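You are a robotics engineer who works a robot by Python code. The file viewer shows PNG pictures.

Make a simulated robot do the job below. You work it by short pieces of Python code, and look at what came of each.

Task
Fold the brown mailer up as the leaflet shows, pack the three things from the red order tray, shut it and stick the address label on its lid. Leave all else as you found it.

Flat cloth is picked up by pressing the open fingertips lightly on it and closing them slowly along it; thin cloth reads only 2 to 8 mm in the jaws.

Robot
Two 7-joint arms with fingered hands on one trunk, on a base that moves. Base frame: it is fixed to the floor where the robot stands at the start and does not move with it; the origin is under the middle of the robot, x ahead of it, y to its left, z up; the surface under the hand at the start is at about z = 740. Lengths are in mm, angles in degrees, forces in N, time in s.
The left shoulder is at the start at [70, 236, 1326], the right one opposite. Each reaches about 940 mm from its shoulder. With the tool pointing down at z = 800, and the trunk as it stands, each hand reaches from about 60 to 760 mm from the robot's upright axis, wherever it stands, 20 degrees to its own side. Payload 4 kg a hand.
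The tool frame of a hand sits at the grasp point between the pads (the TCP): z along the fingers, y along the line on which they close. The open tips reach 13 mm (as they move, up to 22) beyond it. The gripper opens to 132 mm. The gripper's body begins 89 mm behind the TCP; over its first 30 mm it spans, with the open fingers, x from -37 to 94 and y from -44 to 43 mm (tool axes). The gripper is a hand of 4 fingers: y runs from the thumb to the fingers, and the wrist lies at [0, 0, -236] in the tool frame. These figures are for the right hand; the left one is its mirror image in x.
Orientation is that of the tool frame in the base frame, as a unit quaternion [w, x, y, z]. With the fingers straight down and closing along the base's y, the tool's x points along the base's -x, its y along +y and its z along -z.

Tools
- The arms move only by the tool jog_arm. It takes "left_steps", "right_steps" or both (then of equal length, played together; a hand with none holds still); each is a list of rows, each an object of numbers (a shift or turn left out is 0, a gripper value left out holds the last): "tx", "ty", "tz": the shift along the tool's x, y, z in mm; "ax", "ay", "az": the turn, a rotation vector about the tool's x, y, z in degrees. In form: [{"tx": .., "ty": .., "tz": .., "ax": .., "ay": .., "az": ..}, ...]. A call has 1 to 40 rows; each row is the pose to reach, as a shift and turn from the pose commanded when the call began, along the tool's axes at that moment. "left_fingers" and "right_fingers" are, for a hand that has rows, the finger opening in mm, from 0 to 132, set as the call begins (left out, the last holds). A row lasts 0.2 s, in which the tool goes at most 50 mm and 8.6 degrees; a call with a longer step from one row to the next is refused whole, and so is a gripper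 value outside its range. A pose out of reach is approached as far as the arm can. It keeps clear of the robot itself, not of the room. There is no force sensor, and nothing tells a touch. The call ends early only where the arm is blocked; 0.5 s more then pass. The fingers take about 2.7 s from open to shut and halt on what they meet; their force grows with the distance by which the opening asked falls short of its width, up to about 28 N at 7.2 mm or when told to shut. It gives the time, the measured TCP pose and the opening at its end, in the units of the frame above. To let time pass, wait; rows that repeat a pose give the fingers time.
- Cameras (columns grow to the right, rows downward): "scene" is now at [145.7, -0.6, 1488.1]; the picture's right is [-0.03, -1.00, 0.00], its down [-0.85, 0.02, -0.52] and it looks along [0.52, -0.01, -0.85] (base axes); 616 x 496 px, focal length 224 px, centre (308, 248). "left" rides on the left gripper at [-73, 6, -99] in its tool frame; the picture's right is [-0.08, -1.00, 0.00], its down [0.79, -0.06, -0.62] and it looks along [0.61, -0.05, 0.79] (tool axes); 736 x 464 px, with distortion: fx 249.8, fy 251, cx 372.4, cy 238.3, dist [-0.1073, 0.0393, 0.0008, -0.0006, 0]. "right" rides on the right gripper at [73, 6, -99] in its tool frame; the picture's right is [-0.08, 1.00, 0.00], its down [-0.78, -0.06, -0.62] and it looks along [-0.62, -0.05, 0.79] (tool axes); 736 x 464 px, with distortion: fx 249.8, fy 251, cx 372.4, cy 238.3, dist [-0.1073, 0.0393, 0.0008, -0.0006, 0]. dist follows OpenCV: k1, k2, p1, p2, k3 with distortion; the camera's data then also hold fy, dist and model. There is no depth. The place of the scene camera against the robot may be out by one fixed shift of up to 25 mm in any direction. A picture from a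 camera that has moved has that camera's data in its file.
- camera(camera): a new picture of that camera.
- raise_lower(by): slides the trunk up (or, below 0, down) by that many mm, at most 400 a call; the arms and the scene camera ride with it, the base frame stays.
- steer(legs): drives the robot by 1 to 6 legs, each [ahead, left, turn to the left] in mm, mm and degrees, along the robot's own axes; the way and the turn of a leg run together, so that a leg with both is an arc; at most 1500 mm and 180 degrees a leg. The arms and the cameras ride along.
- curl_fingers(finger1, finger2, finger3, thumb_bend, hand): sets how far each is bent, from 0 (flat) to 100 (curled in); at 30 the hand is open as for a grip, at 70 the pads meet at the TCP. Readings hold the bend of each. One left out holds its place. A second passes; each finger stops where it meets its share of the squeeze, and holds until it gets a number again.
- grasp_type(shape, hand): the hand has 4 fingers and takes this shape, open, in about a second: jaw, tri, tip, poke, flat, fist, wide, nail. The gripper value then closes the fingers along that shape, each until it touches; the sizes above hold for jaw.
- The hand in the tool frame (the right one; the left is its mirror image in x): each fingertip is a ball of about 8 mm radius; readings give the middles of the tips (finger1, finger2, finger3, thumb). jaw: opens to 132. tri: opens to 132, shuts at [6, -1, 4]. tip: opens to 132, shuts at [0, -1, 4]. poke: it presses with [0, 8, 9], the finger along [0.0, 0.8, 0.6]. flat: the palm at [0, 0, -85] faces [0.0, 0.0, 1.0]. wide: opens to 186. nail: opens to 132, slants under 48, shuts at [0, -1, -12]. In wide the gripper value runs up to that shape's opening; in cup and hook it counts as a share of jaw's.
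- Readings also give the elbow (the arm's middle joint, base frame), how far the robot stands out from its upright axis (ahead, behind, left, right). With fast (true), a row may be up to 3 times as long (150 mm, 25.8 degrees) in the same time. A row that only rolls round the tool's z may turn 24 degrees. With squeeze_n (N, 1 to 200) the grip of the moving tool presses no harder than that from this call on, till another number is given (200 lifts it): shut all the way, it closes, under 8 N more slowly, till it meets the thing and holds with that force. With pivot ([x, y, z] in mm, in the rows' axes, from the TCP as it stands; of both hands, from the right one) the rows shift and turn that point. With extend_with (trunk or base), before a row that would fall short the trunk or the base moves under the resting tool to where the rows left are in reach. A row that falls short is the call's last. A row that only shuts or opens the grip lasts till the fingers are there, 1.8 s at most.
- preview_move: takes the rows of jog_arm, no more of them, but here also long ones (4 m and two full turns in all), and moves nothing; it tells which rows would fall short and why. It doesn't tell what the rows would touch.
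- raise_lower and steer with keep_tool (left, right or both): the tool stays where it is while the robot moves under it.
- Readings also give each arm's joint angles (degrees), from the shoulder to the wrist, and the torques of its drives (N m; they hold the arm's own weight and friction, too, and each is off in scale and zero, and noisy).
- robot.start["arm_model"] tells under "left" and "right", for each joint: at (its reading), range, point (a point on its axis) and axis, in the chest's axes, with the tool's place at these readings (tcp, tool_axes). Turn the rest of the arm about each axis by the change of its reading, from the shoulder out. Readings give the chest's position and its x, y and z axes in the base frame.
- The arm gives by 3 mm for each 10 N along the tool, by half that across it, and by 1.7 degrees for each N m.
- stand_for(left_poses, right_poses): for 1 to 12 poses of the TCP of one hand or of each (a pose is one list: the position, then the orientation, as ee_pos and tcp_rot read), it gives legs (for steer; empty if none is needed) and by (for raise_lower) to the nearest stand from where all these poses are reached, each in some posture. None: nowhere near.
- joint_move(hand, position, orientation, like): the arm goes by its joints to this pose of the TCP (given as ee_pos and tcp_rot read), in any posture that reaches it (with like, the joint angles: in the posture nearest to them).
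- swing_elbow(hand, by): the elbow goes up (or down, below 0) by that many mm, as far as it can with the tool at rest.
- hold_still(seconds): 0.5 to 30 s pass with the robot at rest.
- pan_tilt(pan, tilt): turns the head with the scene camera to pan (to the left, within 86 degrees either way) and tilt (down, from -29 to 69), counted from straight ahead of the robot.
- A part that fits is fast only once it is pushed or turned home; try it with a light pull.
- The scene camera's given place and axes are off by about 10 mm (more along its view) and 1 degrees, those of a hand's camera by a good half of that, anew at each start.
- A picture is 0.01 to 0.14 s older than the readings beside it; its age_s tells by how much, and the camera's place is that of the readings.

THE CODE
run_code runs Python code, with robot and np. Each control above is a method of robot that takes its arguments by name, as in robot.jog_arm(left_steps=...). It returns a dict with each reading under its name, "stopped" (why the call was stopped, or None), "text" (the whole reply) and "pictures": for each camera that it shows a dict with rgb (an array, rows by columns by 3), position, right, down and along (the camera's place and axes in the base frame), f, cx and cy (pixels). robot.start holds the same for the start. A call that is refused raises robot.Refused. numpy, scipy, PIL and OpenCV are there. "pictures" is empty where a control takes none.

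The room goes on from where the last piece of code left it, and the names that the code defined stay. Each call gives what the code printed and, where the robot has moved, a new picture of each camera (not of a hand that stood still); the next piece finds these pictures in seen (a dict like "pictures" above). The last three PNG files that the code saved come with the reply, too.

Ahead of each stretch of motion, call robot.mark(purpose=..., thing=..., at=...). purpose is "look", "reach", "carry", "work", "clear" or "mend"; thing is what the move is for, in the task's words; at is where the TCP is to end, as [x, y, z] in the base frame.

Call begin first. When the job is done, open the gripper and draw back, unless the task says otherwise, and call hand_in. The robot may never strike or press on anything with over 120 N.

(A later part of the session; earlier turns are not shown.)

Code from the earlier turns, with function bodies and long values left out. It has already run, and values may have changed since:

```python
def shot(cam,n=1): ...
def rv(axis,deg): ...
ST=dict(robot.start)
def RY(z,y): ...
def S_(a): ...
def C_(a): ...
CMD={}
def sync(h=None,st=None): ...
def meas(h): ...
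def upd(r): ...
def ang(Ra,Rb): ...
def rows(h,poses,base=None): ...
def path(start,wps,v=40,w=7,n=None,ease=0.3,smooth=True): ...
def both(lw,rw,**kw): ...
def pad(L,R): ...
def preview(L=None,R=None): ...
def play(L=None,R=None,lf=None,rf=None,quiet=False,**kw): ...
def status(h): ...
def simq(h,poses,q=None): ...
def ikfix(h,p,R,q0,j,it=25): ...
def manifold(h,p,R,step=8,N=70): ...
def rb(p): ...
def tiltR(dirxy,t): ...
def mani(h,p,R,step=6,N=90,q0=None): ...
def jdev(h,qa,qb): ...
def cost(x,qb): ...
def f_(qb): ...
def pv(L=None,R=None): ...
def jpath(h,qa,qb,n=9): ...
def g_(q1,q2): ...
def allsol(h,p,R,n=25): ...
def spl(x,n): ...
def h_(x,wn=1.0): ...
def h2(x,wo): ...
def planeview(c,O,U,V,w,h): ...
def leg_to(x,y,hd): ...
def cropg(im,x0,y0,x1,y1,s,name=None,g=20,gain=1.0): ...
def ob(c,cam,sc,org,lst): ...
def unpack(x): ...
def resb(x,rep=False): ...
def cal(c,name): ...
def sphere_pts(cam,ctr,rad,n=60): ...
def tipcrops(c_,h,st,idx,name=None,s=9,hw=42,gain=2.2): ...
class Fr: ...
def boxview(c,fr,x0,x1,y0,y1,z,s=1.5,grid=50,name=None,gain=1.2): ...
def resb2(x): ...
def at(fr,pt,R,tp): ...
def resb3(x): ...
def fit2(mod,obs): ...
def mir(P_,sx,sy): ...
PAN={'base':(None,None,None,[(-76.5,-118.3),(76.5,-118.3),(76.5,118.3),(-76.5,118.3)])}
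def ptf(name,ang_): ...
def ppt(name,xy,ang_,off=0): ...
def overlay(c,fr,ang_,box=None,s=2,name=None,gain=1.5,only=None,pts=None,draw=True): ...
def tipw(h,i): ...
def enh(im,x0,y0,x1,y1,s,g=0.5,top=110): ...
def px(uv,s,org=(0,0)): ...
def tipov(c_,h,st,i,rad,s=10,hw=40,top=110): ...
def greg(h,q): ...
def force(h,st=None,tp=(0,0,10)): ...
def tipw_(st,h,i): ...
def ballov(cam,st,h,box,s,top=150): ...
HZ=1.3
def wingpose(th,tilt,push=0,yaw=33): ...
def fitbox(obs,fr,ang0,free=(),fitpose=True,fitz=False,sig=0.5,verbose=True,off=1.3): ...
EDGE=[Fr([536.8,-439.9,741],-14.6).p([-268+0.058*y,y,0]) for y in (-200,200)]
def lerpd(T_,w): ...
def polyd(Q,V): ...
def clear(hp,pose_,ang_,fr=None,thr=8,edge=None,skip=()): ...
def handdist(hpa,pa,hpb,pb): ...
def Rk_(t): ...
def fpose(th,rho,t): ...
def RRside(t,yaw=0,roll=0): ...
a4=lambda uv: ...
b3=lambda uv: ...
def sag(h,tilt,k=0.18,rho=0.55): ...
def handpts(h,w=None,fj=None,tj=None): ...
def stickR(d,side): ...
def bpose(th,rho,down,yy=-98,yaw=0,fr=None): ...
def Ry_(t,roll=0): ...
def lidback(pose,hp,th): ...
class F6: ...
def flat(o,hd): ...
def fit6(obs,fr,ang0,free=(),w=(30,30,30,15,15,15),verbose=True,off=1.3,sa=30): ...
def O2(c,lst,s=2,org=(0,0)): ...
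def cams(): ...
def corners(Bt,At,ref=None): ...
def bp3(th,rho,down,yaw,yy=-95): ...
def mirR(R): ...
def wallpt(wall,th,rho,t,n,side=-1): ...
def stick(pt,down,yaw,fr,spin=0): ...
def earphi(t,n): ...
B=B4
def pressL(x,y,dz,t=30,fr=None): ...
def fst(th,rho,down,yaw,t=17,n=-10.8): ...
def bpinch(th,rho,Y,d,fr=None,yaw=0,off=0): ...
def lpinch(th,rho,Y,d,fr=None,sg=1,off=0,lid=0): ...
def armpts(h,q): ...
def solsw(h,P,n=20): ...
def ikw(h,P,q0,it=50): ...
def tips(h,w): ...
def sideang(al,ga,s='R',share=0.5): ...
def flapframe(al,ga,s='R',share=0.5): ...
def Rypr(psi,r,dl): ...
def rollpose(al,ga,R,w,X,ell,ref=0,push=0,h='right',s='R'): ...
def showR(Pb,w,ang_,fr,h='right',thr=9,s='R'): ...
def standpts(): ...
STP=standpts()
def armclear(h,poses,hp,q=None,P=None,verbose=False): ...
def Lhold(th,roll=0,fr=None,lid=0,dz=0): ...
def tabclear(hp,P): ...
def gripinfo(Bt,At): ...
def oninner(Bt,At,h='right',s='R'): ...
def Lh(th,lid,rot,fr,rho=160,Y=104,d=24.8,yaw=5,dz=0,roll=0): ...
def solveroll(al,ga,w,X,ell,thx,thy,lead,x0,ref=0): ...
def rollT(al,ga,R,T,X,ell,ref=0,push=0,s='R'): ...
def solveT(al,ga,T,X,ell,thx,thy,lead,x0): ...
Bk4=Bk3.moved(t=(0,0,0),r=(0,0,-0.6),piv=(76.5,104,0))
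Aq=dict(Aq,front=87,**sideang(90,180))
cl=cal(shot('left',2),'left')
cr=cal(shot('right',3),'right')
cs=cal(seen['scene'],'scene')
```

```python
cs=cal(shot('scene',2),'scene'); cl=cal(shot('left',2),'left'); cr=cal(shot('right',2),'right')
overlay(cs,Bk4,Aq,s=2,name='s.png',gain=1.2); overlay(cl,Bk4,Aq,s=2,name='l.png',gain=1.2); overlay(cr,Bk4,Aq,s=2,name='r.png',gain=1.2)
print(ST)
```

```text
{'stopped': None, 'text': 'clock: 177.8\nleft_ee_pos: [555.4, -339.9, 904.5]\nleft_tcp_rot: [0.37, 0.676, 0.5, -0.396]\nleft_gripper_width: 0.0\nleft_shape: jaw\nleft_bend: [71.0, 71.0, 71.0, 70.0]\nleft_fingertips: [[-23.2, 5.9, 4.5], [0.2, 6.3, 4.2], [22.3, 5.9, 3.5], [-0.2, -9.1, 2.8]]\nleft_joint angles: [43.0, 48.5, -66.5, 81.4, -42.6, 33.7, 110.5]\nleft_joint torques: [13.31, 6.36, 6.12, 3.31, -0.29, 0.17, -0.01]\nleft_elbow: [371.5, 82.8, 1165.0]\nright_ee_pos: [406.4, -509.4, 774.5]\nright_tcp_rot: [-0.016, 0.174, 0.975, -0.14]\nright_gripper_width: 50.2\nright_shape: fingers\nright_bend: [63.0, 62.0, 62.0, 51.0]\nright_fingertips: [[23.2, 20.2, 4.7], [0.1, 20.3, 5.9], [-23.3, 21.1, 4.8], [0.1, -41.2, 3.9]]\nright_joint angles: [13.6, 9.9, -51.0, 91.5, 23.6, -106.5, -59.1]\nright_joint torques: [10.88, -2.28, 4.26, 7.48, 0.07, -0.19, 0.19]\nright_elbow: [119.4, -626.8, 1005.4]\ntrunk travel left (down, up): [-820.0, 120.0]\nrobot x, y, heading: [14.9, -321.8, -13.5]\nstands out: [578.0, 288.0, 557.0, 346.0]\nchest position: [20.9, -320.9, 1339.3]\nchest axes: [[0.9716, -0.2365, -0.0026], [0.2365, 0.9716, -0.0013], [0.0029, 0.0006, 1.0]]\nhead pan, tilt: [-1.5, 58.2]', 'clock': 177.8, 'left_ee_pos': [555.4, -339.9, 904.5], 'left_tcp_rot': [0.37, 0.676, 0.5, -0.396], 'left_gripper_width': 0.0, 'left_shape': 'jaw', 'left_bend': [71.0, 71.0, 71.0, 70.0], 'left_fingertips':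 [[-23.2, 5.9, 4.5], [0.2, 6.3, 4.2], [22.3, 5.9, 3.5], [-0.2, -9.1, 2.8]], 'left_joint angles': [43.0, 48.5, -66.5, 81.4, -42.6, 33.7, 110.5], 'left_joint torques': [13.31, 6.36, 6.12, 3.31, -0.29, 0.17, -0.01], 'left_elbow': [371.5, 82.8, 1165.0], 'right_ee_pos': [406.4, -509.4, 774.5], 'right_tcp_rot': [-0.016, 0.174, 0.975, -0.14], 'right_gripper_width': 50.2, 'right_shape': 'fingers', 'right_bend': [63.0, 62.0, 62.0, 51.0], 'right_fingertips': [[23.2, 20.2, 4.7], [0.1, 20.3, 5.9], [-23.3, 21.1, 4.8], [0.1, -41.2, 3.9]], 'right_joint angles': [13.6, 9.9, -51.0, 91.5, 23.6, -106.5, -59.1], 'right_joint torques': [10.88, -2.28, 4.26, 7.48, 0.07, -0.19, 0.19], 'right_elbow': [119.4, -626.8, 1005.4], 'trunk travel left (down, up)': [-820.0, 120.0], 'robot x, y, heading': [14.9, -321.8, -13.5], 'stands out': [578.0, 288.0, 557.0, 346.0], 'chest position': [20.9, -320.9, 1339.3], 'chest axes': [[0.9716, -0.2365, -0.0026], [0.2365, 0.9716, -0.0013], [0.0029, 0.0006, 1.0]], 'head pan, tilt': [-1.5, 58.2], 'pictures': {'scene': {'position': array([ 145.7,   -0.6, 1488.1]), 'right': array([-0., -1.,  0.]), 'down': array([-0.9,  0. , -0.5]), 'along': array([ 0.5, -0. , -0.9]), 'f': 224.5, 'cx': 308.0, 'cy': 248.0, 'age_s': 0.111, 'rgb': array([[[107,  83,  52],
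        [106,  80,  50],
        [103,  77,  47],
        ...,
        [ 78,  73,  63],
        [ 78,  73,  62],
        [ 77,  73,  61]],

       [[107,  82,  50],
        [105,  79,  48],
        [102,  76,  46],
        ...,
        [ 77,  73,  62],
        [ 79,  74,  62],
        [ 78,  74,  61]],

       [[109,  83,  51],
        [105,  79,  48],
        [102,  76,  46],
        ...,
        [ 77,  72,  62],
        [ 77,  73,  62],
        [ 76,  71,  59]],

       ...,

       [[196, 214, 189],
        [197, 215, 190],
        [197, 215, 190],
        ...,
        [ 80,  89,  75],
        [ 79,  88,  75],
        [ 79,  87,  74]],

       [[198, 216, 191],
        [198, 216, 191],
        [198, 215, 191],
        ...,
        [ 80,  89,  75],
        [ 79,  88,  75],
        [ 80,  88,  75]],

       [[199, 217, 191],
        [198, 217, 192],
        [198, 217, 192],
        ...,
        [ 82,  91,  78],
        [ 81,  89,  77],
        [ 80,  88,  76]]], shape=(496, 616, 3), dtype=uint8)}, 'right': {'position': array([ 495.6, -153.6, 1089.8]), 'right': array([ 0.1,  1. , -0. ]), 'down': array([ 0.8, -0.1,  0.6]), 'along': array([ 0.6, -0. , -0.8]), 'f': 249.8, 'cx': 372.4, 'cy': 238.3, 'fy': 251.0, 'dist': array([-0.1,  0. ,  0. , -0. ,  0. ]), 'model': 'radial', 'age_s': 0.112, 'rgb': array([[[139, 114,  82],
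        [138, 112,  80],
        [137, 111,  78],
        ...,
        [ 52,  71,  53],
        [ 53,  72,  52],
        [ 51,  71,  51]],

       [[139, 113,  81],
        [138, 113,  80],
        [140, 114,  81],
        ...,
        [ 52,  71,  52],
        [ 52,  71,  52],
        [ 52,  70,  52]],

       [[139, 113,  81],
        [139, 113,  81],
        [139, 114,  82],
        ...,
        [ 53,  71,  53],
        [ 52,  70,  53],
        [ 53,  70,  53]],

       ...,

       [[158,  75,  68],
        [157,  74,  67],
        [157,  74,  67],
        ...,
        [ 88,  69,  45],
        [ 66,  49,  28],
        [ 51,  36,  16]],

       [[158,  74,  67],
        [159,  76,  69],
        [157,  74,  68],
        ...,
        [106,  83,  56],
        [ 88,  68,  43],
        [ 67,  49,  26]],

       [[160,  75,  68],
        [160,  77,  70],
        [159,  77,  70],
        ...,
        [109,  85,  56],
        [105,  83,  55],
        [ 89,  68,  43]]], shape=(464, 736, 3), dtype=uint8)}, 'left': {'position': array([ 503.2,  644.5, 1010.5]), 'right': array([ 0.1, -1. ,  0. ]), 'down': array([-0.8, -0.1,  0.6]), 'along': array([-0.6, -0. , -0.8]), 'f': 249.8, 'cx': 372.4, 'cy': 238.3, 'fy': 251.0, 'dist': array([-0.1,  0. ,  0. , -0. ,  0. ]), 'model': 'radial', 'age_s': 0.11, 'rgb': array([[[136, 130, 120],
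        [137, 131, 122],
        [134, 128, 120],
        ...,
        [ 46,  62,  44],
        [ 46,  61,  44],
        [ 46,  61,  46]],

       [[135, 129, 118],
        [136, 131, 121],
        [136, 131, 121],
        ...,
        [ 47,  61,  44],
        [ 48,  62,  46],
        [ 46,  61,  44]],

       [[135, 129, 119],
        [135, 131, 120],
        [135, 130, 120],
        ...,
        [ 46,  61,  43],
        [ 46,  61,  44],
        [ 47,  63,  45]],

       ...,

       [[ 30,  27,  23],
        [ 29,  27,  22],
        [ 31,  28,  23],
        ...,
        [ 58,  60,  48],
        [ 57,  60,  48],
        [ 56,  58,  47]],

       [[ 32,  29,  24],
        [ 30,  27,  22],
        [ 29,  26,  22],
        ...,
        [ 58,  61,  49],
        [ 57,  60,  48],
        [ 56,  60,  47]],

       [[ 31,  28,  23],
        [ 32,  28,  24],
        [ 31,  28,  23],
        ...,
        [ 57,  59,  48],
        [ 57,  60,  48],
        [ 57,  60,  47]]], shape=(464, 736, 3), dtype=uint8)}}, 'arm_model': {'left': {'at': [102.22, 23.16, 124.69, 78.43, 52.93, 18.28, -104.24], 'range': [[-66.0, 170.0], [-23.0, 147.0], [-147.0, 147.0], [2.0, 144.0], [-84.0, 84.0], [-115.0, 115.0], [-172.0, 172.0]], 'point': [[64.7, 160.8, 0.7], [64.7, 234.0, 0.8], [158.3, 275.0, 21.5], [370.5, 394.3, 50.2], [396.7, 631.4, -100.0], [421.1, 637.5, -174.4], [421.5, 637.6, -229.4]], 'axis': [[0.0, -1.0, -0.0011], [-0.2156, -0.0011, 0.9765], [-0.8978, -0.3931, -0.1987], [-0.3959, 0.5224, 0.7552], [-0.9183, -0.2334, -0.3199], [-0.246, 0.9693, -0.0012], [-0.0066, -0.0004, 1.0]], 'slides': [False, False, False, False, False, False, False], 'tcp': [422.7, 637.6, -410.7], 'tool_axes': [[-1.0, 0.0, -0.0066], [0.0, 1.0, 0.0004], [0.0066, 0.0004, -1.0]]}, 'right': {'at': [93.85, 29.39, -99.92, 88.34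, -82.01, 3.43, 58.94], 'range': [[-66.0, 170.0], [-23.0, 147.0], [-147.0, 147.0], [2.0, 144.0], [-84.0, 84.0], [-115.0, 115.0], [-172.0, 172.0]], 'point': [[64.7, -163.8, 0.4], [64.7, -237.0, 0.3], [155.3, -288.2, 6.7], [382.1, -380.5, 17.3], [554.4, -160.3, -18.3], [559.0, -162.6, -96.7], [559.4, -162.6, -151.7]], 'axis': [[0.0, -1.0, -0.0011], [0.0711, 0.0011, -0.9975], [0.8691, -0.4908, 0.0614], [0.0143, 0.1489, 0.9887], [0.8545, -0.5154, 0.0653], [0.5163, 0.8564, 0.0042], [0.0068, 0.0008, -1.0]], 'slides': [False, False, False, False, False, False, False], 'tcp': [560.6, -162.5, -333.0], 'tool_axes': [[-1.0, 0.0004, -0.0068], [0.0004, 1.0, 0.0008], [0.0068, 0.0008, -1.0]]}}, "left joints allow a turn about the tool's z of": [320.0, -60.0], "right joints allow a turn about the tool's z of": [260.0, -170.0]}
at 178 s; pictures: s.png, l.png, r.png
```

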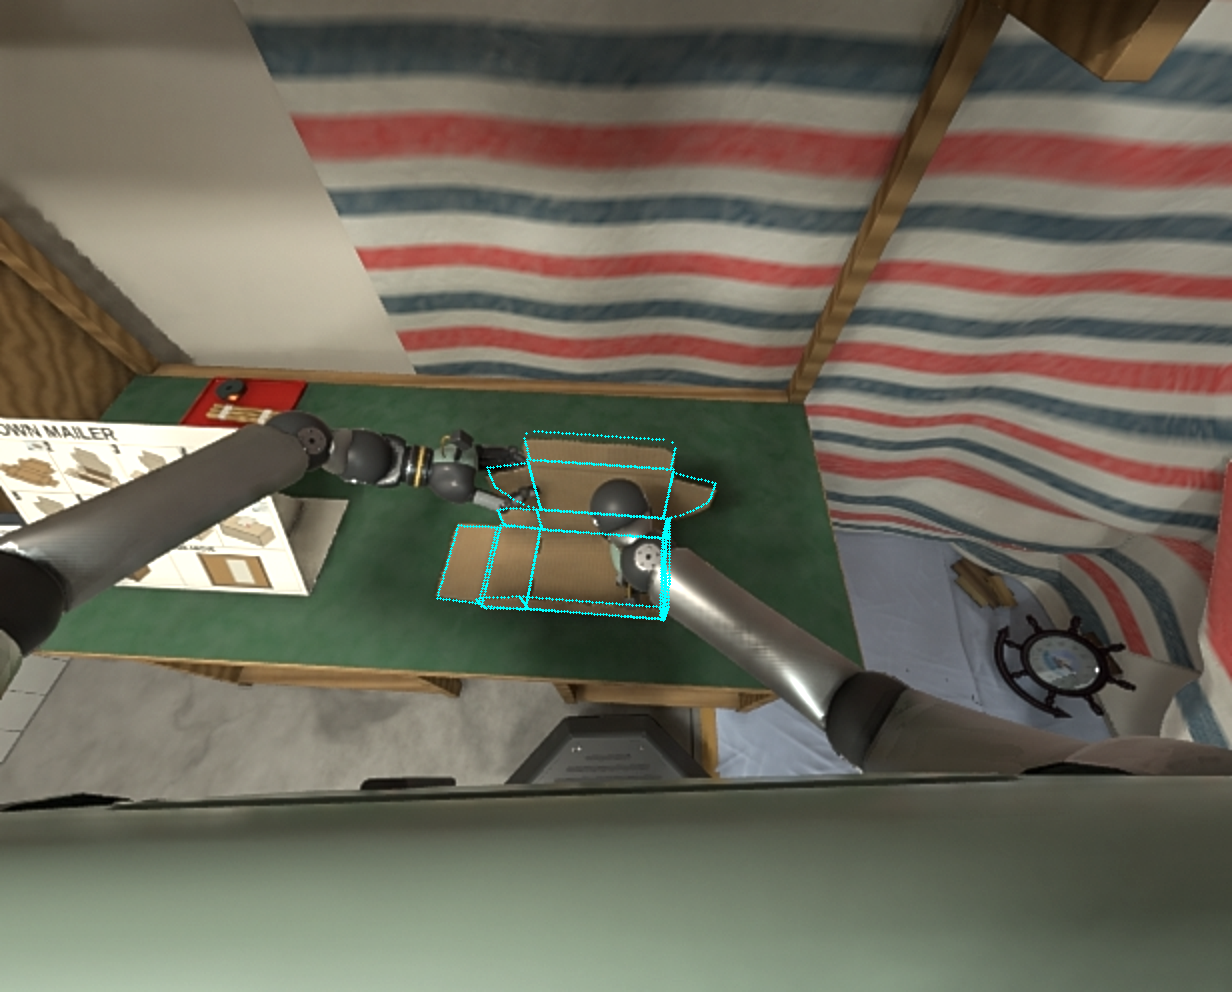

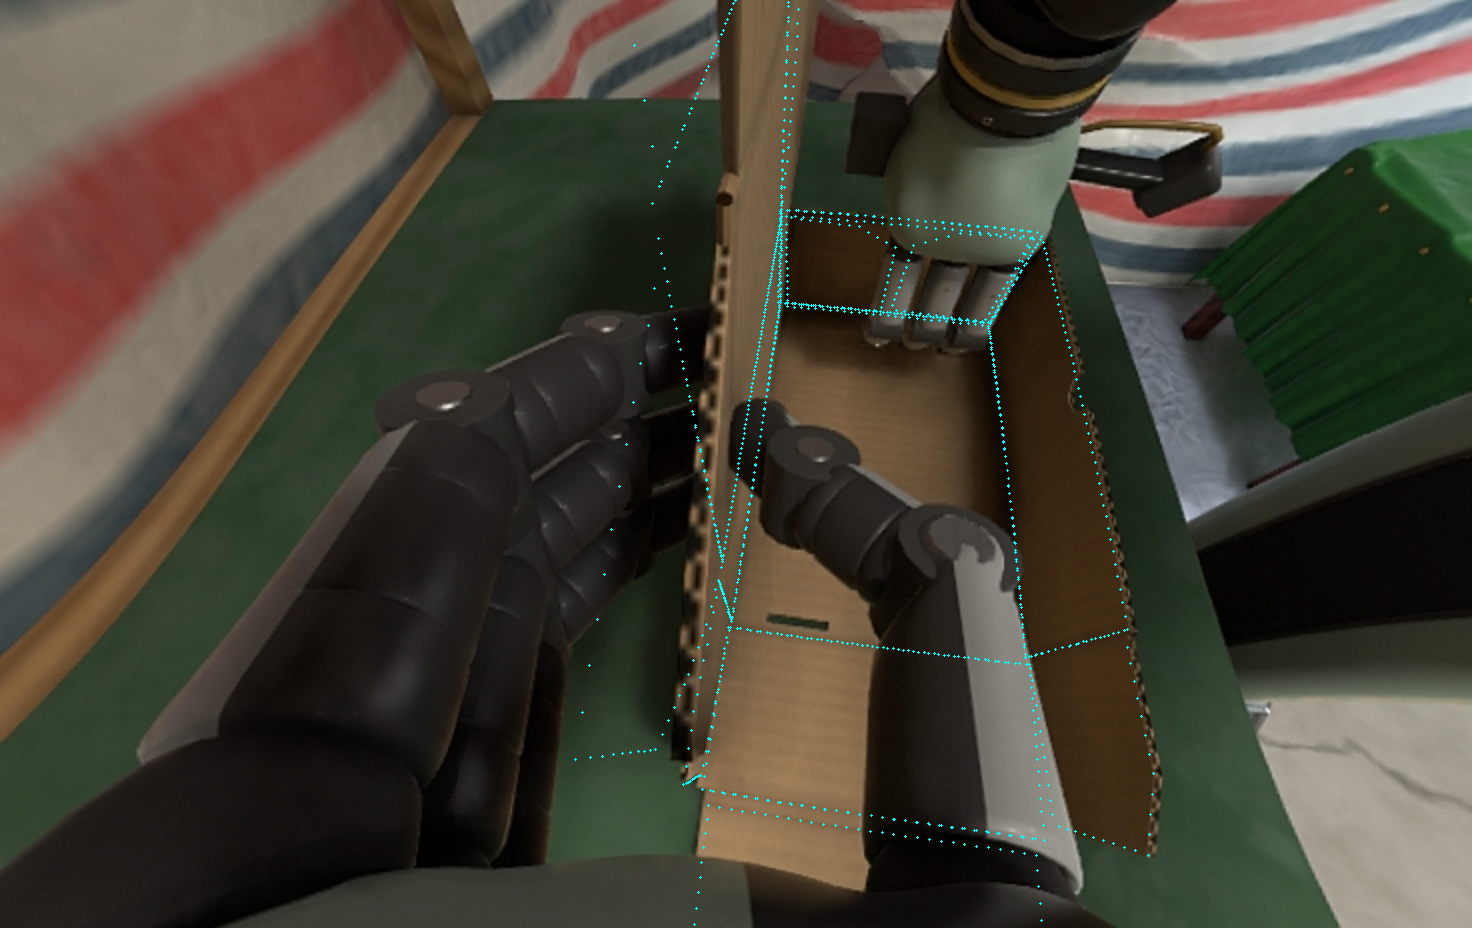

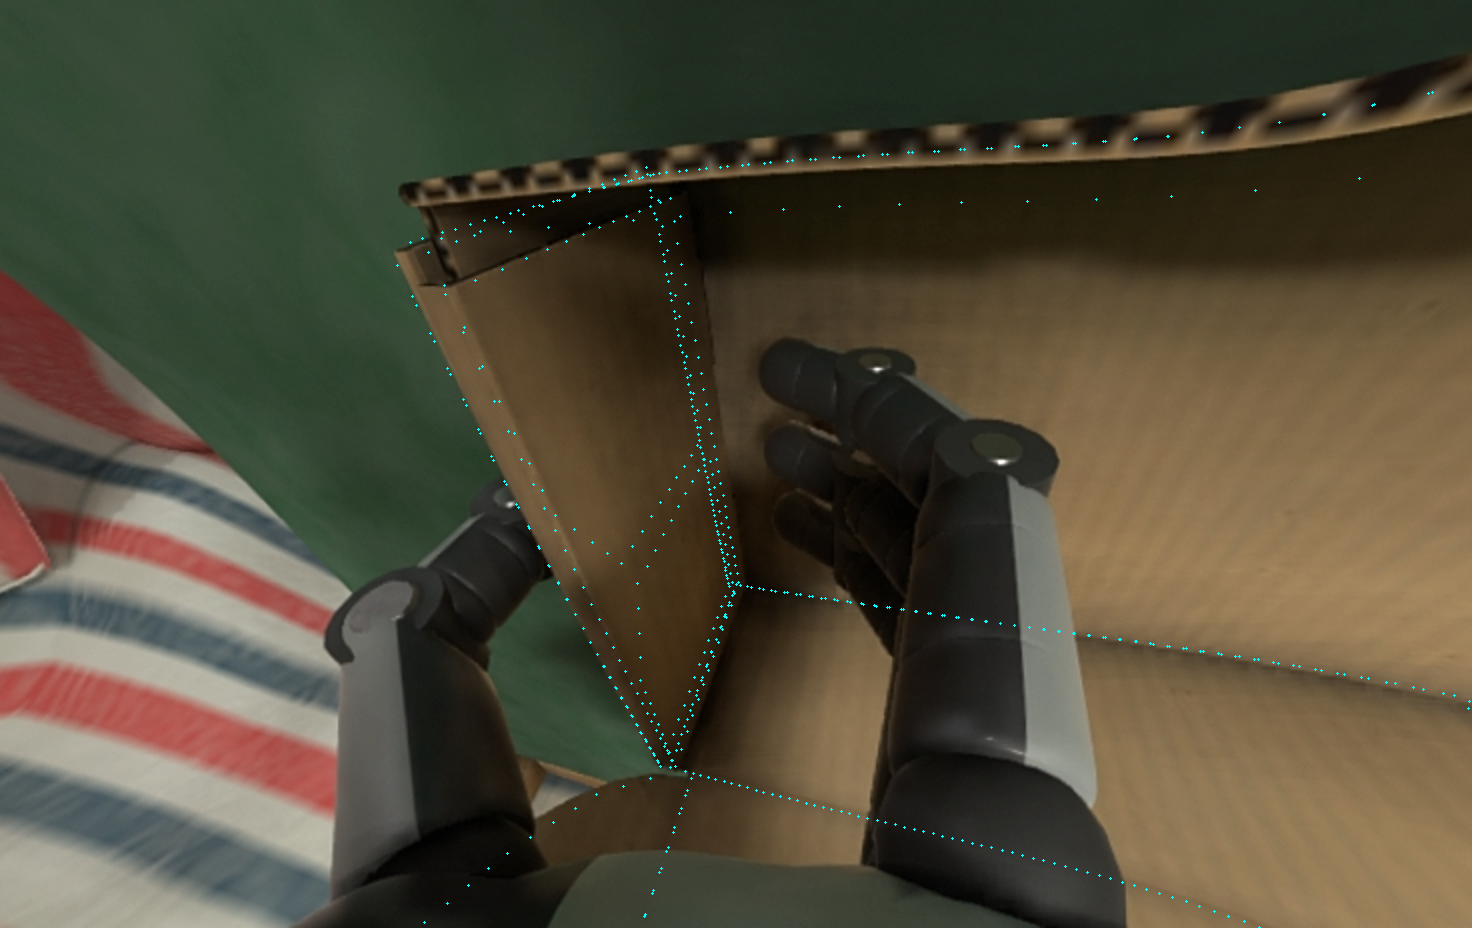

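```python
import linecache
ks=[k for k in linecache.cache if not k.endswith('.py') or 'piece' in k or 'cell' in k]
src={k:''.join(linecache.cache[k][2]) for k in ks}
for i in (120,121,123):
    print('#####',i); print(src['code%d'%i][:1900])
for k in ('earBL','earFL','wingL','innerL','sideL','tuck','front'): print(k,np.array(PAN[k][3]).round(0).tolist())
print(Bk4.o,Bk4.hd, Bk4.inv([14.9,-321.8,740]), Bk4.inv(STP).min(0),Bk4.inv(STP).max(0),[Bk4.inv(e) for e in EDGE])
```

```text
##### 120

hp90=handpts('right',90); T90=tips('right',90)
##### 121

Bx=Bw.moved((-8,0,0),(0,0,0.6))
Ri=Rypr(-12,-55,14)
ins=at(Bw,[-38,-236,43],Ri,T90[0]); pre_=at(Bw,[-42,-280,46],Ri,T90[0])
Ra=path(CMD['right'],[pre_,ins],v=[25,16],w=8.2)
for P_ in Ra: print(Bw.inv(P_[0]+P_[1]@T90[0]).round(0),tabclear(hp90,P_),clear(hp90,P_,At,Bt,thr=15).split('table')[0])
ks=[(27,-12,-38,16,58),(38,-12,-14,19,58),(50,-13,10,22,57)]
wps=[Bx.pose(*rollpose(al,0,Rypr(psi,r_,dl),90,-36,ell)) for al,psi,r_,dl,ell in ks]
Rb=path(Ra[-1],wps,v=10,w=7)
for k,P_ in zip(ks,wps): print(k,tabclear(hp90,P_),showR(Bx.ipose(P_),90,dict(AN,back=74,**sideang(k[0],0)),Bx,thr=20))
Lb=path(CMD['left'],[Lhold(78,0.5,dz=-2)],n=8)
print(len(Ra),len(Rb),pv(None,Ra+Rb),simq('right',Ra+Rb))

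##### 123

cr=cal(seen['right'],'right'); cs=cal(seen['scene'],'scene'); cl=cal(shot('left'),'left')
overlay(cl,Bt,At,name='a.png'); overlay(cr,Bt,At,name='b.png'); overlay(cs,Bt,At,box=(190,150,430,340),s=5,name='c.png');

earBL [[80.0, 115.0], [80.0, 184.0], [84.0, 188.0], [134.0, 188.0], [147.0, 163.0], [150.0, 115.0]]
earFL [[-80.0, 115.0], [-80.0, 184.0], [-84.0, 188.0], [-134.0, 188.0], [-147.0, 163.0], [-150.0, 115.0]]
wingL [[154.0, 107.0], [157.0, 120.0], [166.0, 135.0], [188.0, 154.0], [218.0, 174.0], [273.0, 173.0], [294.0, 107.0]]
innerL [[-74.0, 200.0], [74.0, 200.0], [71.0, 274.0], [-71.0, 274.0]]
sideL [[-78.0, 118.0], [78.0, 118.0], [78.0, 194.0], [-78.0, 194.0]]
tuck [[302, -103], [352, -103], [364, -98], [369, -86], [369, 86], [364, 98], [352, 103], [302, 103]]
front [[-76.0, -115.0], [-152.0, -115.0], [-152.0, 115.0], [-76.0, 115.0]]
[ 451.8 -418.7  740.6] -19.375706767021317 [-444.2  -53.6   -0.6] [-94.6 489.    0.4] [109.3 921.3 264.4] [array([-174.7, -214.4,    0.4]), array([-184.9,  186.1,    0.4])]
at 178 s; pictures: none, as the robot has not moved
```

```python
RL=lambda psi,r,dl: mirR(Rypr(psi,r,dl))
print(RL(0,0,25).round(2), Bk4.ipose(CMD['left']))
AL=dict(Aq,front=86,lid=3,earFL=82,earBL=82,sideL=0)
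for w in (45,60):
    T=tips('left',w); hp=handpts('left',w); print('w',w,T.round(1).tolist())
    for al,ga,psi,r_,dl,X,ell in [(27,0,-12,-38,18,-38,56),(38,3,-12,-14,20,-38,55),(52,14,-12,10,24,-36,50),(68,20,-10,30,31,-34,47),(82,24,-8,48,38,-33,46),(90,30,-5,64,44,-33,45),(90,50,-2,82,54,-33,43),(90,70,0,90,66,-33,41),(90,90,0,90,80,-33,40),(90,110,0,90,88,-33,42),(90,130,0,90,92,-33,48),(90,146,0,90,94,-33,58)]:
        Pb=rollT(al,ga,RL(psi,r_,dl),T,X,ell,s='L'); W=Pb[0]+T@Pb[1].T; p0,d,n=flapframe(al,ga,'L')
        A_=dict(AL,**sideang(al,ga,'L'))
        if al>80: A_.update(earFL=90,earBL=90)
        print(al,ga,W.round(0).tolist(),((W[:3]-p0)@n-9.1).round(0),tabclear(hp,Bk4.pose(*Pb)),clear(hp,Bk4.pose(*Pb),A_,Bk4,thr=10))
```

```text
[[ 0.   1.   0. ]
 [ 0.4  0.  -0.9]
 [-0.9  0.  -0.4]] (array([ 72.1, 105.1, 160.6]), array([[ 0. ,  1. ,  0.1],
       [ 0.4,  0.1, -0.9],
       [-0.9,  0.1, -0.4]]))
w 45 [[-23.0, 30.8, 5.1], [0.0, 30.8, 5.1], [23.0, 30.8, 5.1], [0.0, -31.3, 3.3]]
27 0 [[-38.0, 245.0, 56.0], [-53.0, 250.0, 39.0], [-67.0, 254.0, 21.0], [-101.0, 241.0, 77.0]] [-0. 17. 34.] (np.float64(9.5), 'f3.1') innerL:f1.0tip -0-, table:f3.1 9
38 3 [[-38.0, 230.0, 81.0], [-45.0, 237.0, 60.0], [-51.0, 244.0, 39.0], [-104.0, 226.0, 76.0]] [ 0. 20. 40.] (np.float64(31.4), 'f3.0tip') innerL:f1.0tip 0-
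52 14 [[-36.0, 197.0, 108.0], [-34.0, 207.0, 88.0], [-33.0, 217.0, 67.0], [-95.0, 196.0, 78.0]] [-0. 17. 35.] (np.float64(59.1), 'f3.0tip') innerL:f1.0tip -0-
68 20 [[-34.0, 159.0, 124.0], [-26.0, 172.0, 107.0], [-19.0, 186.0, 90.0], [-80.0, 164.0, 77.0]] [-0. 14. 28.] (np.float64(67.5), 'th.0tip') sideL:th.0tip 8-, spineL:th.0tip 6-, innerL:f1.0tip -0-
82 24 [[-33.0, 125.0, 129.0], [-22.0, 140.0, 117.0], [-10.0, 156.0, 105.0], [-64.0, 136.0, 72.0]] [ 0. 12. 24.] (np.float64(62.0), 'th.1') sideL:th.0tip -3-, spineL:th.0tip -2-, innerL:f1.0tip 0-
90 30 [[-33.0, 102.0, 127.0], [-20.0, 119.0, 119.0], [-6.0, 137.0, 112.0], [-48.0, 118.0, 64.0]] [-0. 11. 23.] (np.float64(46.7), 'th.2') front:th.1 10+, earFL:th.0tip -8-, sideL:th.0tip -11+, spineL:th.0tip 2+, innerL:f1.0tip -0-
90 50 [[-33.0, 89.0, 117.0], [-20.0, 108.0, 115.0], [-8.0, 127.0, 114.0], [-30.0, 108.0, 54.0]] [ 0. 11. 22.] (np.float64(25.5), 'th.2') front:th.1 8+, earFL:th.0 -10-, sideL:th.1 -11-, innerL:f1.0tip 0-
90 70 [[-33.0, 79.0, 105.0], [-24.0, 100.0, 105.0], [-14.0, 121.0, 105.0], [-25.0, 101.0, 43.0]] [-0.  7. 14.] (np.float64(8.4), 'th.2') base:th.2 6+, front:th.2 -3+, earFL:th.1 -12+, sideL:th.1 -12+, innerL:f1.0tip -0-, table:th.2 8
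90 90 [[-33.0, 74.0, 91.0], [-29.0, 97.0, 91.0], [-25.0, 119.0, 91.0], [-31.0, 97.0, 29.0]] [-0. -0. -0.] (np.float64(-5.8), 'th.2') base:th.2 -8+, front:th.2 -12-, earFL:th.2 -4+, sideL:th.2 -0+, spineL:f3.0tip 1-, innerL:f1.0tip 0-, table:th.2 -6
90 110 [[-33.0, 65.0, 90.0], [-32.0, 88.0, 90.0], [-31.0, 111.0, 90.0], [-34.0, 88.0, 28.0]] [16.  8. -0.] (np.float64(-6.7), 'th.2') base:th.2 -6+, front:th.1 -11+, earFL:f3.0tip 6+, sideL:f3.0tip 5+, spineL:f3.0tip 0-, innerL:f3.0tip 0-, table:th.2 -7
90 130 [[-33.0, 51.0, 79.0], [-34.0, 74.0, 79.0], [-35.0, 97.0, 79.0], [-36.0, 74.0, 16.0]] [30. 15. -0.] (np.float64(-17.8), 'th.2') base:th.1 -12-, front:th.1 -9-, earFL:f3.0tip 9+, spineL:f3.0 6+, innerL:f3.0tip -0-, table:th.2 -12
90 146 [[-33.0, 41.0, 57.0], [-35.0, 64.0, 57.0], [-36.0, 87.0, 57.0], [-36.0, 64.0, -5.0]] [38. 19. -0.] (np.float64(-39.1), 'th.2') base:th.0tip -5-, front:f1.2 -10-, innerL:f3.0tip -0-, table:body -17
w 60 [[-23.0, 38.2, 5.0], [0.0, 38.2, 5.0], [23.0, 38.2, 5.0], [0.0, -38.6, 3.4]]
27 0 [[-38.0, 245.0, 56.0], [-53.0, 250.0, 39.0], [-67.0, 254.0, 21.0], [-112.0, 239.0, 86.0]] [-0. 17. 34.] (np.float64(10.7), 'f3.1') innerL:f1.0tip -0-
38 3 [[-38.0, 230.0, 81.0], [-45.0, 237.0, 60.0], [-51.0, 244.0, 39.0], [-118.0, 223.0, 79.0]] [ 0. 20. 40.] (np.float64(31.4), 'f3.0tip') innerL:f1.0tip 0-
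52 14 [[-36.0, 197.0, 108.0], [-34.0, 207.0, 88.0], [-33.0, 217.0, 67.0], [-109.0, 192.0, 75.0]] [-0. 17. 35.] (np.float64(59.1), 'f3.0tip') innerL:f1.0tip -0-
68 20 [[-34.0, 159.0, 124.0], [-26.0, 172.0, 107.0], [-19.0, 186.0, 90.0], [-93.0, 162.0, 70.0]] [-0. 14. 28.] (np.float64(60.1), 'th.0tip') innerL:f1.0tip -0-
82 24 [[-33.0, 125.0, 129.0], [-22.0, 140.0, 117.0], [-10.0, 156.0, 105.0], [-73.0, 134.0, 61.0]] [ 0. 12. 24.] (np.float64(51.3), 'th.0tip') front:th.0tip 10+, earFL:th.0tip 9-, sideL:th.0tip -3-, spineL:th.0tip 6-, innerL:f1.0tip 0-
90 30 [[-33.0, 102.0, 127.0], [-20.0, 119.0, 119.0], [-6.0, 137.0, 112.0], [-54.0, 118.0, 51.0]] [-0. 11. 23.] (np.float64(38.0), 'th.2') front:th.1 5+, earFL:th.0tip -8-, sideL:th.0tip -10+, innerL:f1.0tip -0-
90 50 [[-33.0, 89.0, 117.0], [-20.0, 108.0, 115.0], [-8.0, 127.0, 114.0], [-32.0, 108.0, 40.0]] [ 0. 11. 22.] (np.float64(15.6), 'th.2') front:th.1 6+, earFL:th.0 -10-, sideL:th.1 -11-, innerL:f1.0tip 0-
90 70 [[-33.0, 79.0, 105.0], [-24.0, 100.0, 105.0], [-14.0, 121.0, 105.0], [-25.0, 101.0, 28.0]] [-0.  7. 14.] (np.float64(-1.8), 'th.2') base:th.2 -4+, front:th.2 -4+, earFL:th.1 -13-, sideL:th.1 -13+, innerL:f1.0tip 0-, table:th.2 -2
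90 90 [[-33.0, 74.0, 91.0], [-29.0, 97.0, 91.0], [-25.0, 119.0, 91.0], [-31.0, 97.0, 14.0]] [0. 0. 0.] (np.float64(-16.0), 'th.2') base:th.1 -12-, front:th.1 -7+, earFL:th.1 -0+, sideL:th.2 1+, spineL:f3.0tip 1-, innerL:f1.0tip -0-, table:th.2 -12
90 110 [[-33.0, 65.0, 90.0], [-32.0, 88.0, 90.0], [-31.0, 111.0, 90.0], [-34.0, 88.0, 13.0]] [16.  8. -0.] (np.float64(-16.9), 'th.2') base:th.1 -11+, front:th.1 -9+, earFL:f3.0tip 6+, sideL:f3.0tip 5+, spineL:f3.0tip 0-, innerL:f3.0tip 0-, table:th.2 -12
90 130 [[-33.0, 51.0, 79.0], [-34.0, 74.0, 79.0], [-35.0, 97.0, 79.0], [-35.0, 74.0, 2.0]] [30. 15. -0.] (np.float64(-28.0), 'th.2') base:th.0tip -10+, front:th.1 2+, earFL:f3.0tip 9+, spineL:f3.0 6+, innerL:f3.0tip -0-, table:th.2 -12
90 146 [[-33.0, 41.0, 57.0], [-35.0, 64.0, 57.0], [-36.0, 87.0, 57.0], [-36.0, 64.0, -19.0]] [38. 19. -0.] (np.float64(-49.3), 'th.2') base:th.0tip 10-, front:f3.1 -10+, innerL:f3.0tip -0-, table:body -17
at 178 s; pictures: none, as the robot has not moved
```

```python
def LQ(psi,dl,ro): return mirR(rv((0,0,1),psi)@rv((1,0,0),-dl)@rv((0,1,0),-ro)@RY((0,1,0),(1,0,0)))
print(LQ(0,90,90).round(2))
def evalk(ks_,w,fr=Bk4,thr=10,show=True):
    T=tips('left',w); hp=handpts('left',w); out=[]
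    for al,ga,psi,dl,ro,X,ell in ks_:
        Pb=rollT(al,ga,LQ(psi,dl,ro),T,X,ell,s='L'); W=Pb[0]+T@Pb[1].T; p0,d,n=flapframe(al,ga,'L')
        A_=dict(AL,**sideang(al,ga,'L'))
        if al>50: A_.update(earFL=90,earBL=90)
        out.append(fr.pose(*Pb))
        if show: print(al,ga,W.round(0).astype(int).tolist(),((W[:3]-p0)@n-9.1).round(0),tabclear(hp,out[-1])[0],clear(hp,out[-1],A_,fr,thr=thr,skip=('innerL',)))
    return out
KS=[(27,0,-8,18,-36,-38,56),(38,3,-8,20,-14,-38,55),(52,14,-8,24,8,-36,50),(68,20,-8,30,26,-34,47),(82,24,-6,38,44,-33,46),(90,30,-4,46,60,-33,45),(90,50,-2,58,78,-33,43),(90,70,0,68,90,-33,41),(90,90,0,78,90,-33,40),(90,110,0,86,90,-33,42),(90,130,0,91,90,-33,47),(90,146,0,94,90,-33,57)]
for w in (45,56): print(w); evalk(KS,w)
```

```text
[[ 1.  0.  0.]
 [ 0. -1. -0.]
 [-0.  0. -1.]]
45
27 0 [[-38, 245, 56], [-52, 249, 38], [-66, 253, 20], [-101, 233, 73]] [-0. 17. 35.] 10.4 
38 3 [[-38, 230, 81], [-45, 237, 60], [-51, 244, 39], [-104, 225, 75]] [ 0. 20. 41.] 31.4 
52 14 [[-36, 197, 108], [-34, 206, 88], [-32, 216, 67], [-96, 203, 80]] [-0. 17. 35.] 58.9 
68 20 [[-34, 159, 124], [-25, 170, 106], [-17, 182, 88], [-83, 178, 84]] [-0. 12. 25.] 74.2 
82 24 [[-33, 125, 129], [-18, 136, 116], [-3, 148, 103], [-66, 159, 83]] [ 0.  8. 15.] 73.8 
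90 30 [[-33, 102, 127], [-14, 112, 119], [6, 121, 111], [-47, 149, 83]] [-0.  4.  9.] 73.1 
90 50 [[-33, 89, 117], [-11, 94, 115], [12, 98, 112], [-25, 145, 84]] [0. 1. 2.] 74.6 
90 70 [[-33, 79, 105], [-10, 79, 105], [13, 79, 105], [-10, 138, 83]] [-0. -0. -0.] 73.7 sideL:th.0tip 9-, spineL:th.0tip 9-
90 90 [[-33, 74, 91], [-10, 74, 91], [13, 74, 91], [-10, 135, 79]] [0. 0. 0.] 70.0 sideL:th.0tip 6-, spineL:th.0tip 6-
90 110 [[-33, 71, 75], [-10, 71, 75], [13, 71, 75], [-10, 133, 72]] [-0. -0. -0.] 62.9 earFL:th.0tip 8-, sideL:th.0tip 4-, spineL:th.0tip 5-
90 130 [[-33, 71, 57], [-10, 71, 57], [13, 71, 57], [-10, 133, 59]] [-0. -0. -0.] 48.8 earFL:th.0tip 7-, sideL:th.0tip 4-, spineL:th.0 10-
90 146 [[-33, 73, 37], [-10, 73, 37], [13, 73, 37], [-10, 135, 43]] [-0. -0. -0.] 29.1 earFL:th.0tip 9-, sideL:th.0tip 6-
56
27 0 [[-38, 245, 56], [-52, 249, 38], [-66, 253, 20], [-109, 229, 79]] [-0. 17. 35.] 11.3 
38 3 [[-38, 230, 81], [-45, 237, 60], [-51, 244, 39], [-114, 223, 77]] [ 0. 20. 41.] 31.4 
52 14 [[-36, 197, 108], [-34, 206, 88], [-32, 216, 67], [-106, 202, 79]] [-0. 17. 35.] 58.9 
68 20 [[-34, 159, 124], [-25, 170, 106], [-17, 182, 88], [-93, 179, 80]] [-0. 12. 25.] 70.1 
82 24 [[-33, 125, 129], [-18, 136, 116], [-3, 148, 103], [-74, 163, 77]] [ 0.  8. 15.] 67.9 
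90 30 [[-33, 102, 127], [-14, 112, 119], [6, 121, 111], [-53, 156, 76]] [-0.  4.  9.] 66.5 
90 50 [[-33, 89, 117], [-11, 94, 115], [12, 98, 112], [-28, 154, 78]] [0. 1. 2.] 69.0 
90 70 [[-33, 79, 105], [-10, 79, 105], [13, 79, 105], [-10, 148, 79]] [-0. -0. -0.] 69.6 
90 90 [[-33, 74, 91], [-10, 74, 91], [13, 74, 91], [-10, 146, 77]] [0. 0. 0.] 67.7 
90 110 [[-33, 71, 75], [-10, 71, 75], [13, 71, 75], [-10, 144, 72]] [-0. -0. -0.] 62.1 
90 130 [[-33, 71, 57], [-10, 71, 57], [13, 71, 57], [-10, 144, 60]] [-0. -0. -0.] 48.8 
90 146 [[-33, 73, 37], [-10, 73, 37], [13, 73, 37], [-10, 146, 44]] [-0. -0. -0.] 29.1
at 178 s; pictures: none, as the robot has not moved
```

```python
hp45=handpts('left',45); T45=tips('left',45); hp83=handpts('left',83)
def leftseq(fr,d=25):
    Re_=LQ(0,d,0)
    ears=[fr.pose(np.array([0,y,42.]),Re_) for y in (195,165,70,150)]
    Ri=LQ(-8,15,-52)
    und=[at(fr,[-42,285,54],Ri,T45[0]),at(fr,[-38,238,50],Ri,T45[0])]
    return ears,und,evalk(KS,45,fr,show=False)
for dx,dy,th in ((0,0,0),(0,-60,0),(0,-100,0),(0,-60,10),(0,-100,10),(0,-140,5),(15,-100,8)):
    fr=Bk4.moved(t=(dx,dy,0),r=(0,0,th),piv=(0,-115,0)); e,u,k=leftseq(fr)
    Pe=path(CMD['left'],e,v=30,w=8); Pu=path(Pe[-1],u,v=30,w=8); Pk=path(Pu[-1],k,v=20,w=8)
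    q1,m1=simq('left',Pe); q2,m2=simq('left',Pu,q1); q3,m3=simq('left',Pk,q2)
    print((dx,dy,th),'ears',armclear('left',Pe,hp83)[0],m1,q1,'under',armclear('left',Pu,hp45,q1)[0],m2,q2,'roll',armclear('left',Pk,hp45,q2)[0],m3,q3)
```

```text
(0, 0, 0) ears (25, 'fore', 5) 33 [ 42.  40. -79.  56. -51.  49.  91.] under (-2, 'wrist', 2) 23 [ 27.  50. -63.  56. -61.  60. 129.] roll (37, 'wrist', 0) 15 [  70.   22. -108.   91.  -69.  -20.   63.]
(0, -60, 0) ears (67, 'fore', 3) 34 [ 38.  38. -72.  62. -50.  40.  95.] under (30, 'wrist', 4) 24 [ 18.  48. -50.  67. -58.  48. 135.] roll (69, 'wrist', 1) 15 [  71.   13. -109.   86.  -69.  -19.   69.]
(0, -100, 0) ears (95, 'fore', 2) 35 [ 36.  35. -69.  65. -49.  35.  96.] under (57, 'fore', 4) 26 [ 14.  45. -45.  71. -58.  41. 137.] roll (88, 'fore', 0) 14 [  71.    6. -110.   82.  -70.  -17.   71.]
(0, -60, 10) ears (96, 'fore', 1) 42 [ 18.  45. -55.  81. -42.  27. 100.] under (114, 'wrist', 2) 30 [-12.  46. -22.  84. -54.  36. 137.] roll (153, 'wrist', 0) 13 [  70.   13. -110.   93.  -70.  -21.   84.]
(0, -100, 10) ears (106, 'fore', 0) 43 [ 17.  42. -54.  83. -41.  22. 101.] under (139, 'wrist', 3) 31 [-14.  42. -21.  88. -53.  30. 138.] roll (176, 'fore', 0) 13 [  70.    7. -111.   88.  -70.  -19.   87.]
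(0, -140, 5) ears (108, 'fore', 0) 39 [ 25.  35. -59.  76. -45.  23. 100.] under (118, 'fore', 3) 29 [ -3.  40. -29.  83. -55.  29. 139.] roll (149, 'fore', 0) 13 [  70.    0. -110.   80.  -71.  -17.   81.]
(15, -100, 8) ears (104, 'fore', 0) 40 [ 23.  39. -57.  77. -44.  25. 100.] under (113, 'wrist', 4) 29 [ -6.  42. -25.  83. -55.  32. 138.] roll (146, 'fore', 0) 13 [  70.    6. -110.   84.  -70.  -18.   81.]
at 178 s; pictures: none, as the robot has not moved
```

```python
def earneed(hp,Pb,name,A_):
    W=Pb[0]+hp[1][:,:3]@Pb[1].T; last=None
    for ph in np.arange(178,-5,-1.):
        a=dict(A_); a[name]=ph; Rp,tp=ptf(name,a); Lq=(W-tp)@Rp
        d=np.hypot(polyd(Lq[:,:2],PAN[name][3]),Lq[:,2]-HZ)-1.3-hp[1][:,3]
        if d.min()<0 and Lq[d.argmin(),2]<HZ: return ph,hp[0][d.argmin()]
    return None
A0=dict(AL,front=86,back=89.5)
for w in (76,83,90):
    hp=handpts('left',w); print('w',w,tips('left',w).round(1).tolist())
    for y in (170,150,130,115,100,85,75,65):
        Pb=(np.array([-1.5,y,42.]),LQ(0,25,0))
        print(' ',y,earneed(hp,Pb,'earBL',A0),earneed(hp,Pb,'earFL',A0),clear(hp,Bk4.pose(*Pb),A0,Bk4,thr=12,skip=('earBL','earFL')))
print([ (k,src[k][:0]) for k in ks if "'wide'" in src[k]])
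```

```text
w 76 [[-23.0, 46.2, 5.0], [0.0, 46.2, 5.0], [23.0, 46.2, 5.0], [0.0, -46.4, 3.4]]
  170 (np.float64(48.0), 'f1.0tip') (np.float64(41.0), 'th.0tip') sideL:f3.0tip 9+, table:f3.0tip 11
  150 (np.float64(71.0), 'f1.0tip') (np.float64(58.0), 'th.0tip') sideL:f3.0tip 9+, table:f3.0tip 11
  130 (np.float64(105.0), 'f1.0tip') (np.float64(88.0), 'th.0tip') sideL:f3.0tip 9+, table:f3.0tip 11
  115 (np.float64(128.0), 'f1.0tip') (np.float64(115.0), 'th.0tip') base:f3.0tip 9+, sideL:f3.0tip 9+, table:f3.0tip 11
  100 (np.float64(144.0), 'f1.0tip') (np.float64(137.0), 'th.0tip') base:f3.0tip 9+, front:th.1 12+, wingL:f1.2 12+, table:f3.0tip 11
  85 (np.float64(154.0), 'f1.1') (np.float64(150.0), 'th.0tip') base:f3.0tip 9+, front:th.1 9+, wingL:f1.2 11+, table:f3.0tip 11
  75 (np.float64(160.0), 'f1.1') (np.float64(156.0), 'th.1') base:f3.0tip 9+, front:th.2 7+, back:f2.2 11+, lid:f1.2 11+, wingL:f1.2 11+, table:f3.0tip 11
  65 (np.float64(164.0), 'f1.1') (np.float64(161.0), 'th.1') base:f3.0tip 9+, front:th.2 7+, back:f2.2 11+, lid:f1.2 11+, table:f3.0tip 11
w 83 [[-23.0, 49.6, 5.0], [0.0, 49.6, 5.0], [23.0, 49.6, 5.0], [0.0, -49.8, 3.5]]
  170 (np.float64(45.0), 'f1.0tip') (np.float64(38.0), 'th.0tip') sideL:f3.0tip 9+, table:f3.0tip 11
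  150 (np.float64(69.0), 'f1.0tip') (np.float64(56.0), 'th.0tip') sideL:f3.0tip 9+, table:f3.0tip 11
  130 (np.float64(106.0), 'f1.0tip') (np.float64(87.0), 'th.0tip') sideL:f3.0tip 9+, table:f3.0tip 11
  115 (np.float64(132.0), 'f1.0tip') (np.float64(119.0), 'th.0tip') base:f3.0tip 9+, back:f1.1 11+, sideL:f3.0tip 9+, table:f3.0tip 11
  100 (np.float64(148.0), 'f1.0tip') (np.float64(141.0), 'th.0tip') base:f3.0tip 9+, front:th.1 9+, back:f1.1 10+, lid:f1.1 11+, wingL:f1.2 10+, table:f3.0tip 11
  85 (np.float64(158.0), 'f1.1') (np.float64(154.0), 'th.0tip') base:f3.0tip 9+, front:th.1 7+, back:f2.1 10+, lid:f1.1 10+, wingL:f1.2 9+, table:f3.0tip 11
  75 (np.float64(163.0), 'f1.1') (np.float64(161.0), 'th.1') base:f3.0tip 9+, front:th.2 6+, back:f2.1 10+, lid:f1.2 10+, wingL:f1.2 9+, table:f3.0tip 11
  65 (np.float64(167.0), 'f1.1') (np.float64(166.0), 'th.1') base:f3.0tip 9+, front:th.2 5+, back:f2.2 10+, lid:f1.2 9+, wingL:f1.2 11+, table:f3.0tip 11
w 90 [[-23.0, 53.1, 5.0], [0.0, 53.1, 5.0], [23.0, 53.1, 5.0], [0.0, -53.2, 3.5]]
  170 (np.float64(42.0), 'f1.0tip') (np.float64(36.0), 'th.0tip') sideL:f3.0tip 9+, table:f3.0tip 11
  150 (np.float64(66.0), 'f1.0tip') (np.float64(53.0), 'th.0tip') sideL:f3.0tip 9+, table:f3.0tip 11
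  130 (np.float64(109.0), 'f1.0tip') (np.float64(87.0), 'th.0tip') sideL:f3.0tip 9+, table:f3.0tip 11
  115 (np.float64(137.0), 'f1.0tip') (np.float64(123.0), 'th.0tip') base:f3.0tip 9+, front:th.0 10+, back:f1.1 9+, wingL:f1.1 11+, sideL:f3.0tip 9+, table:f3.0tip 11
  100 (np.float64(152.0), 'f1.0tip') (np.float64(147.0), 'th.0tip') base:f3.0tip 9+, front:th.1 6+, back:f2.1 8+, lid:f1.1 9+, wingL:f1.1 9+, table:f3.0tip 11
  85 (np.float64(163.0), 'f1.1') (np.float64(160.0), 'th.1') base:f3.0tip 9+, front:th.1 5+, back:f3.1 8+, lid:f1.1 8+, wingL:f1.2 8+, table:f3.0tip 11
  75 (np.float64(167.0), 'f1.1') (np.float64(167.0), 'th.1') base:f3.0tip 9+, front:th.2 5+, back:f3.1 8+, lid:f1.1 8+, wingL:f1.2 8+, table:f3.0tip 11
  65 (np.float64(170.0), 'f1.1') (np.float64(170.0), 'th.1') base:f3.0tip 9+, front:th.2 4+, back:f3.1 8+, lid:f1.2 8+, wingL:f1.2 9+, table:f3.0tip 11
[('code71', '')]
at 178 s; pictures: none, as the robot has not moved
```

```python
PC=np.array([0,-1,4.5])
def Rhold(fr,z=50,X=-8,r=0): return at(fr,[X,-114.8,z],Rypr(90,r,90),PC)
Rp=path(CMD['right'],[Rhold(Bk4)],n=4)
print(pv(None,Rp),simq('right',Rp))
robot.mark(purpose='reach',thing='brown mailer: right wall, to hold the box',at=[float(x) for x in Rp[-1][0]])
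r=play(None,Rp,rf=24)
print(ST['right_fingertips'],Bk4.inv(np.array([tipw('right',i) for i in range(4)])).round(1).tolist())
r=play(None,[CMD['right']],rf=0)
print(ST['right_fingertips'],ST['right_shape'],Bk4.inv(np.array([tipw('right',i) for i in range(4)])).round(1).tolist(),Bk4.R.T@force('right')[0],Bk4.R.T@force('left')[0])
```

```text
every row is in reach (array([   1.,    4.,  -28.,  102.,   21., -102.,  -77.]), 10)
right pos [ 407.  -523.1  795.3] err [0.5 0.3 0.2] rot err [-0.1  0.   0. ] w 25.9 q [   1.    5.  -30.  102.   25. -102.  -80.]
[[23.1, 19.3, 5.5], [-0.3, 18.5, 5.2], [-22.9, 19.0, 4.6], [0.1, -22.0, 3.3]] [[-30.7, -94.1, 49.2], [-7.3, -94.9, 49.5], [15.3, -94.4, 50.1], [-7.7, -135.4, 51.4]]
right pos [ 406.  -522.6  794.7] err [-0.5  0.8 -0.4] rot err [-0.2  0.2 -0.1] w 7.6 q [   1.    5.  -30.  102.   26. -102.  -79.]
[[23.0, 10.0, 5.3], [-0.2, 7.4, 5.6], [-23.4, 8.6, 4.3], [0.5, -12.8, 1.5]] wide [[-31.7, -103.2, 48.8], [-8.5, -105.9, 48.5], [14.7, -104.7, 49.7], [-9.2, -126.0, 52.7]] [ 0.1  1.4 -2.3] [0.4 0.5 2.4]
at 181 s; pictures: scene, right
```

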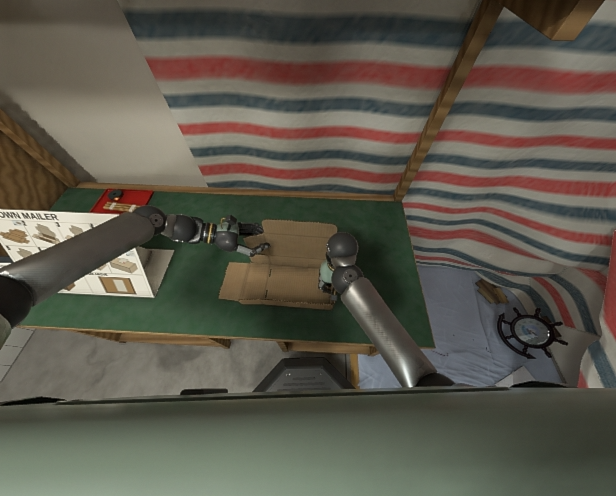

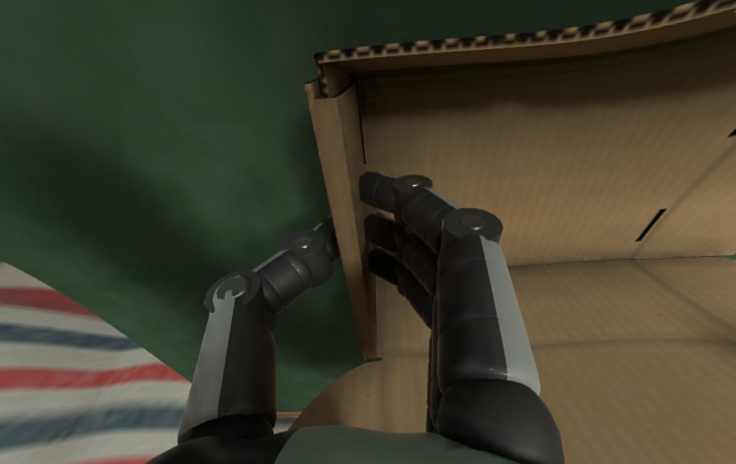

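```python
def Bmove(u): return Bk4.moved(t=(0,-60*u,0),r=(0,0,8*u),piv=(0,-115,0))
Bm=Bmove(1)
FW=[(103,-13),(85,-30),(62,-55),(27,-92)]; TW=[(-103,-14),(-86,-29),(-64,-54),(-30,-92)]
hpLW=handpts('left',fj=FW,tj=TW)
P0=Bk4.ipose(CMD['left']); Re_=LQ(0,25,0)
rel=path(P0,[(np.array([66,160,152.]),P0[1]),(np.array([22,192,105.]),Re_),(np.array([-2.5,184,55.]),Re_),(np.array([-2.5,174,42.]),Re_)],v=[26,30,28,14],w=8)
N=len(rel); us=np.clip(np.arange(1,N+1)/(N-4),0,1); us=3*us**2-2*us**3
Lc=[Bmove(u).pose(*p_) for u,p_ in zip(us,rel)]; Rc=[Rhold(Bmove(u),z=50+1.0*np.sin(np.pi*u)) for u in us]
for u,p_,P_ in zip(us,rel,Lc): print(round(u,2),p_[0].round(0),Bk4.inv(P_[0]).round(0),clear(hpLW,P_,A0|dict(earFL=-3,earBL=-2),Bmove(u),thr=14))
print(pv(Lc,Rc),simq('left',Lc),simq('right',Rc),armclear('left',Lc,hpLW))
Btilt=Bm.moved(r=(12.5,0,0),piv=(0,-119.6,0)); print(simq('right',Rc+[Rhold(Btilt)]),Btilt.p([0,274,0])[2]-740.6)
```

```text
0.07 [ 72. 123. 160.] [ 69. 120. 160.] 
0.26 [ 70. 142. 157.] [ 60. 129. 157.] 
0.5 [ 66. 160. 152.] [ 47. 133. 152.] 
0.74 [ 55. 175. 141.] [ 25. 135. 141.] 
0.93 [ 35. 188. 121.] [ -4. 135. 121.] 
1.0 [ 19. 192. 100.] [-24. 132. 100.] 
1.0 [  5. 189.  77.] [-37. 127.  77.] 
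1.0 [ -2. 185.  57.] [-44. 122.  57.] earFL:th.0 11-, earBL:f2.0 12-
1.0 [ -2. 180.  47.] [-44. 117.  47.] earFL:th.0 6-, earBL:f2.0 7-
1.0 [ -2. 174.  42.] [-43. 111.  42.] earFL:th.0 1-, earBL:f2.0 2-
every row is in reach (array([ 24.,  47., -62.,  77., -41.,  33., 100.]), 41) (array([  -4.,    5.,  -18.,  106.,   17., -102.,  -91.]), 13) ((95, 'fore', 1), array([ 24.,  47., -62.,  77., -41.,  33., 100.]), array([-294.,  469.,  371.]))
(array([  -5.,   -9.,    2.,  106.,   16., -102., -111.]), 13) 85.19063204603731
at 181 s; pictures: scene
```

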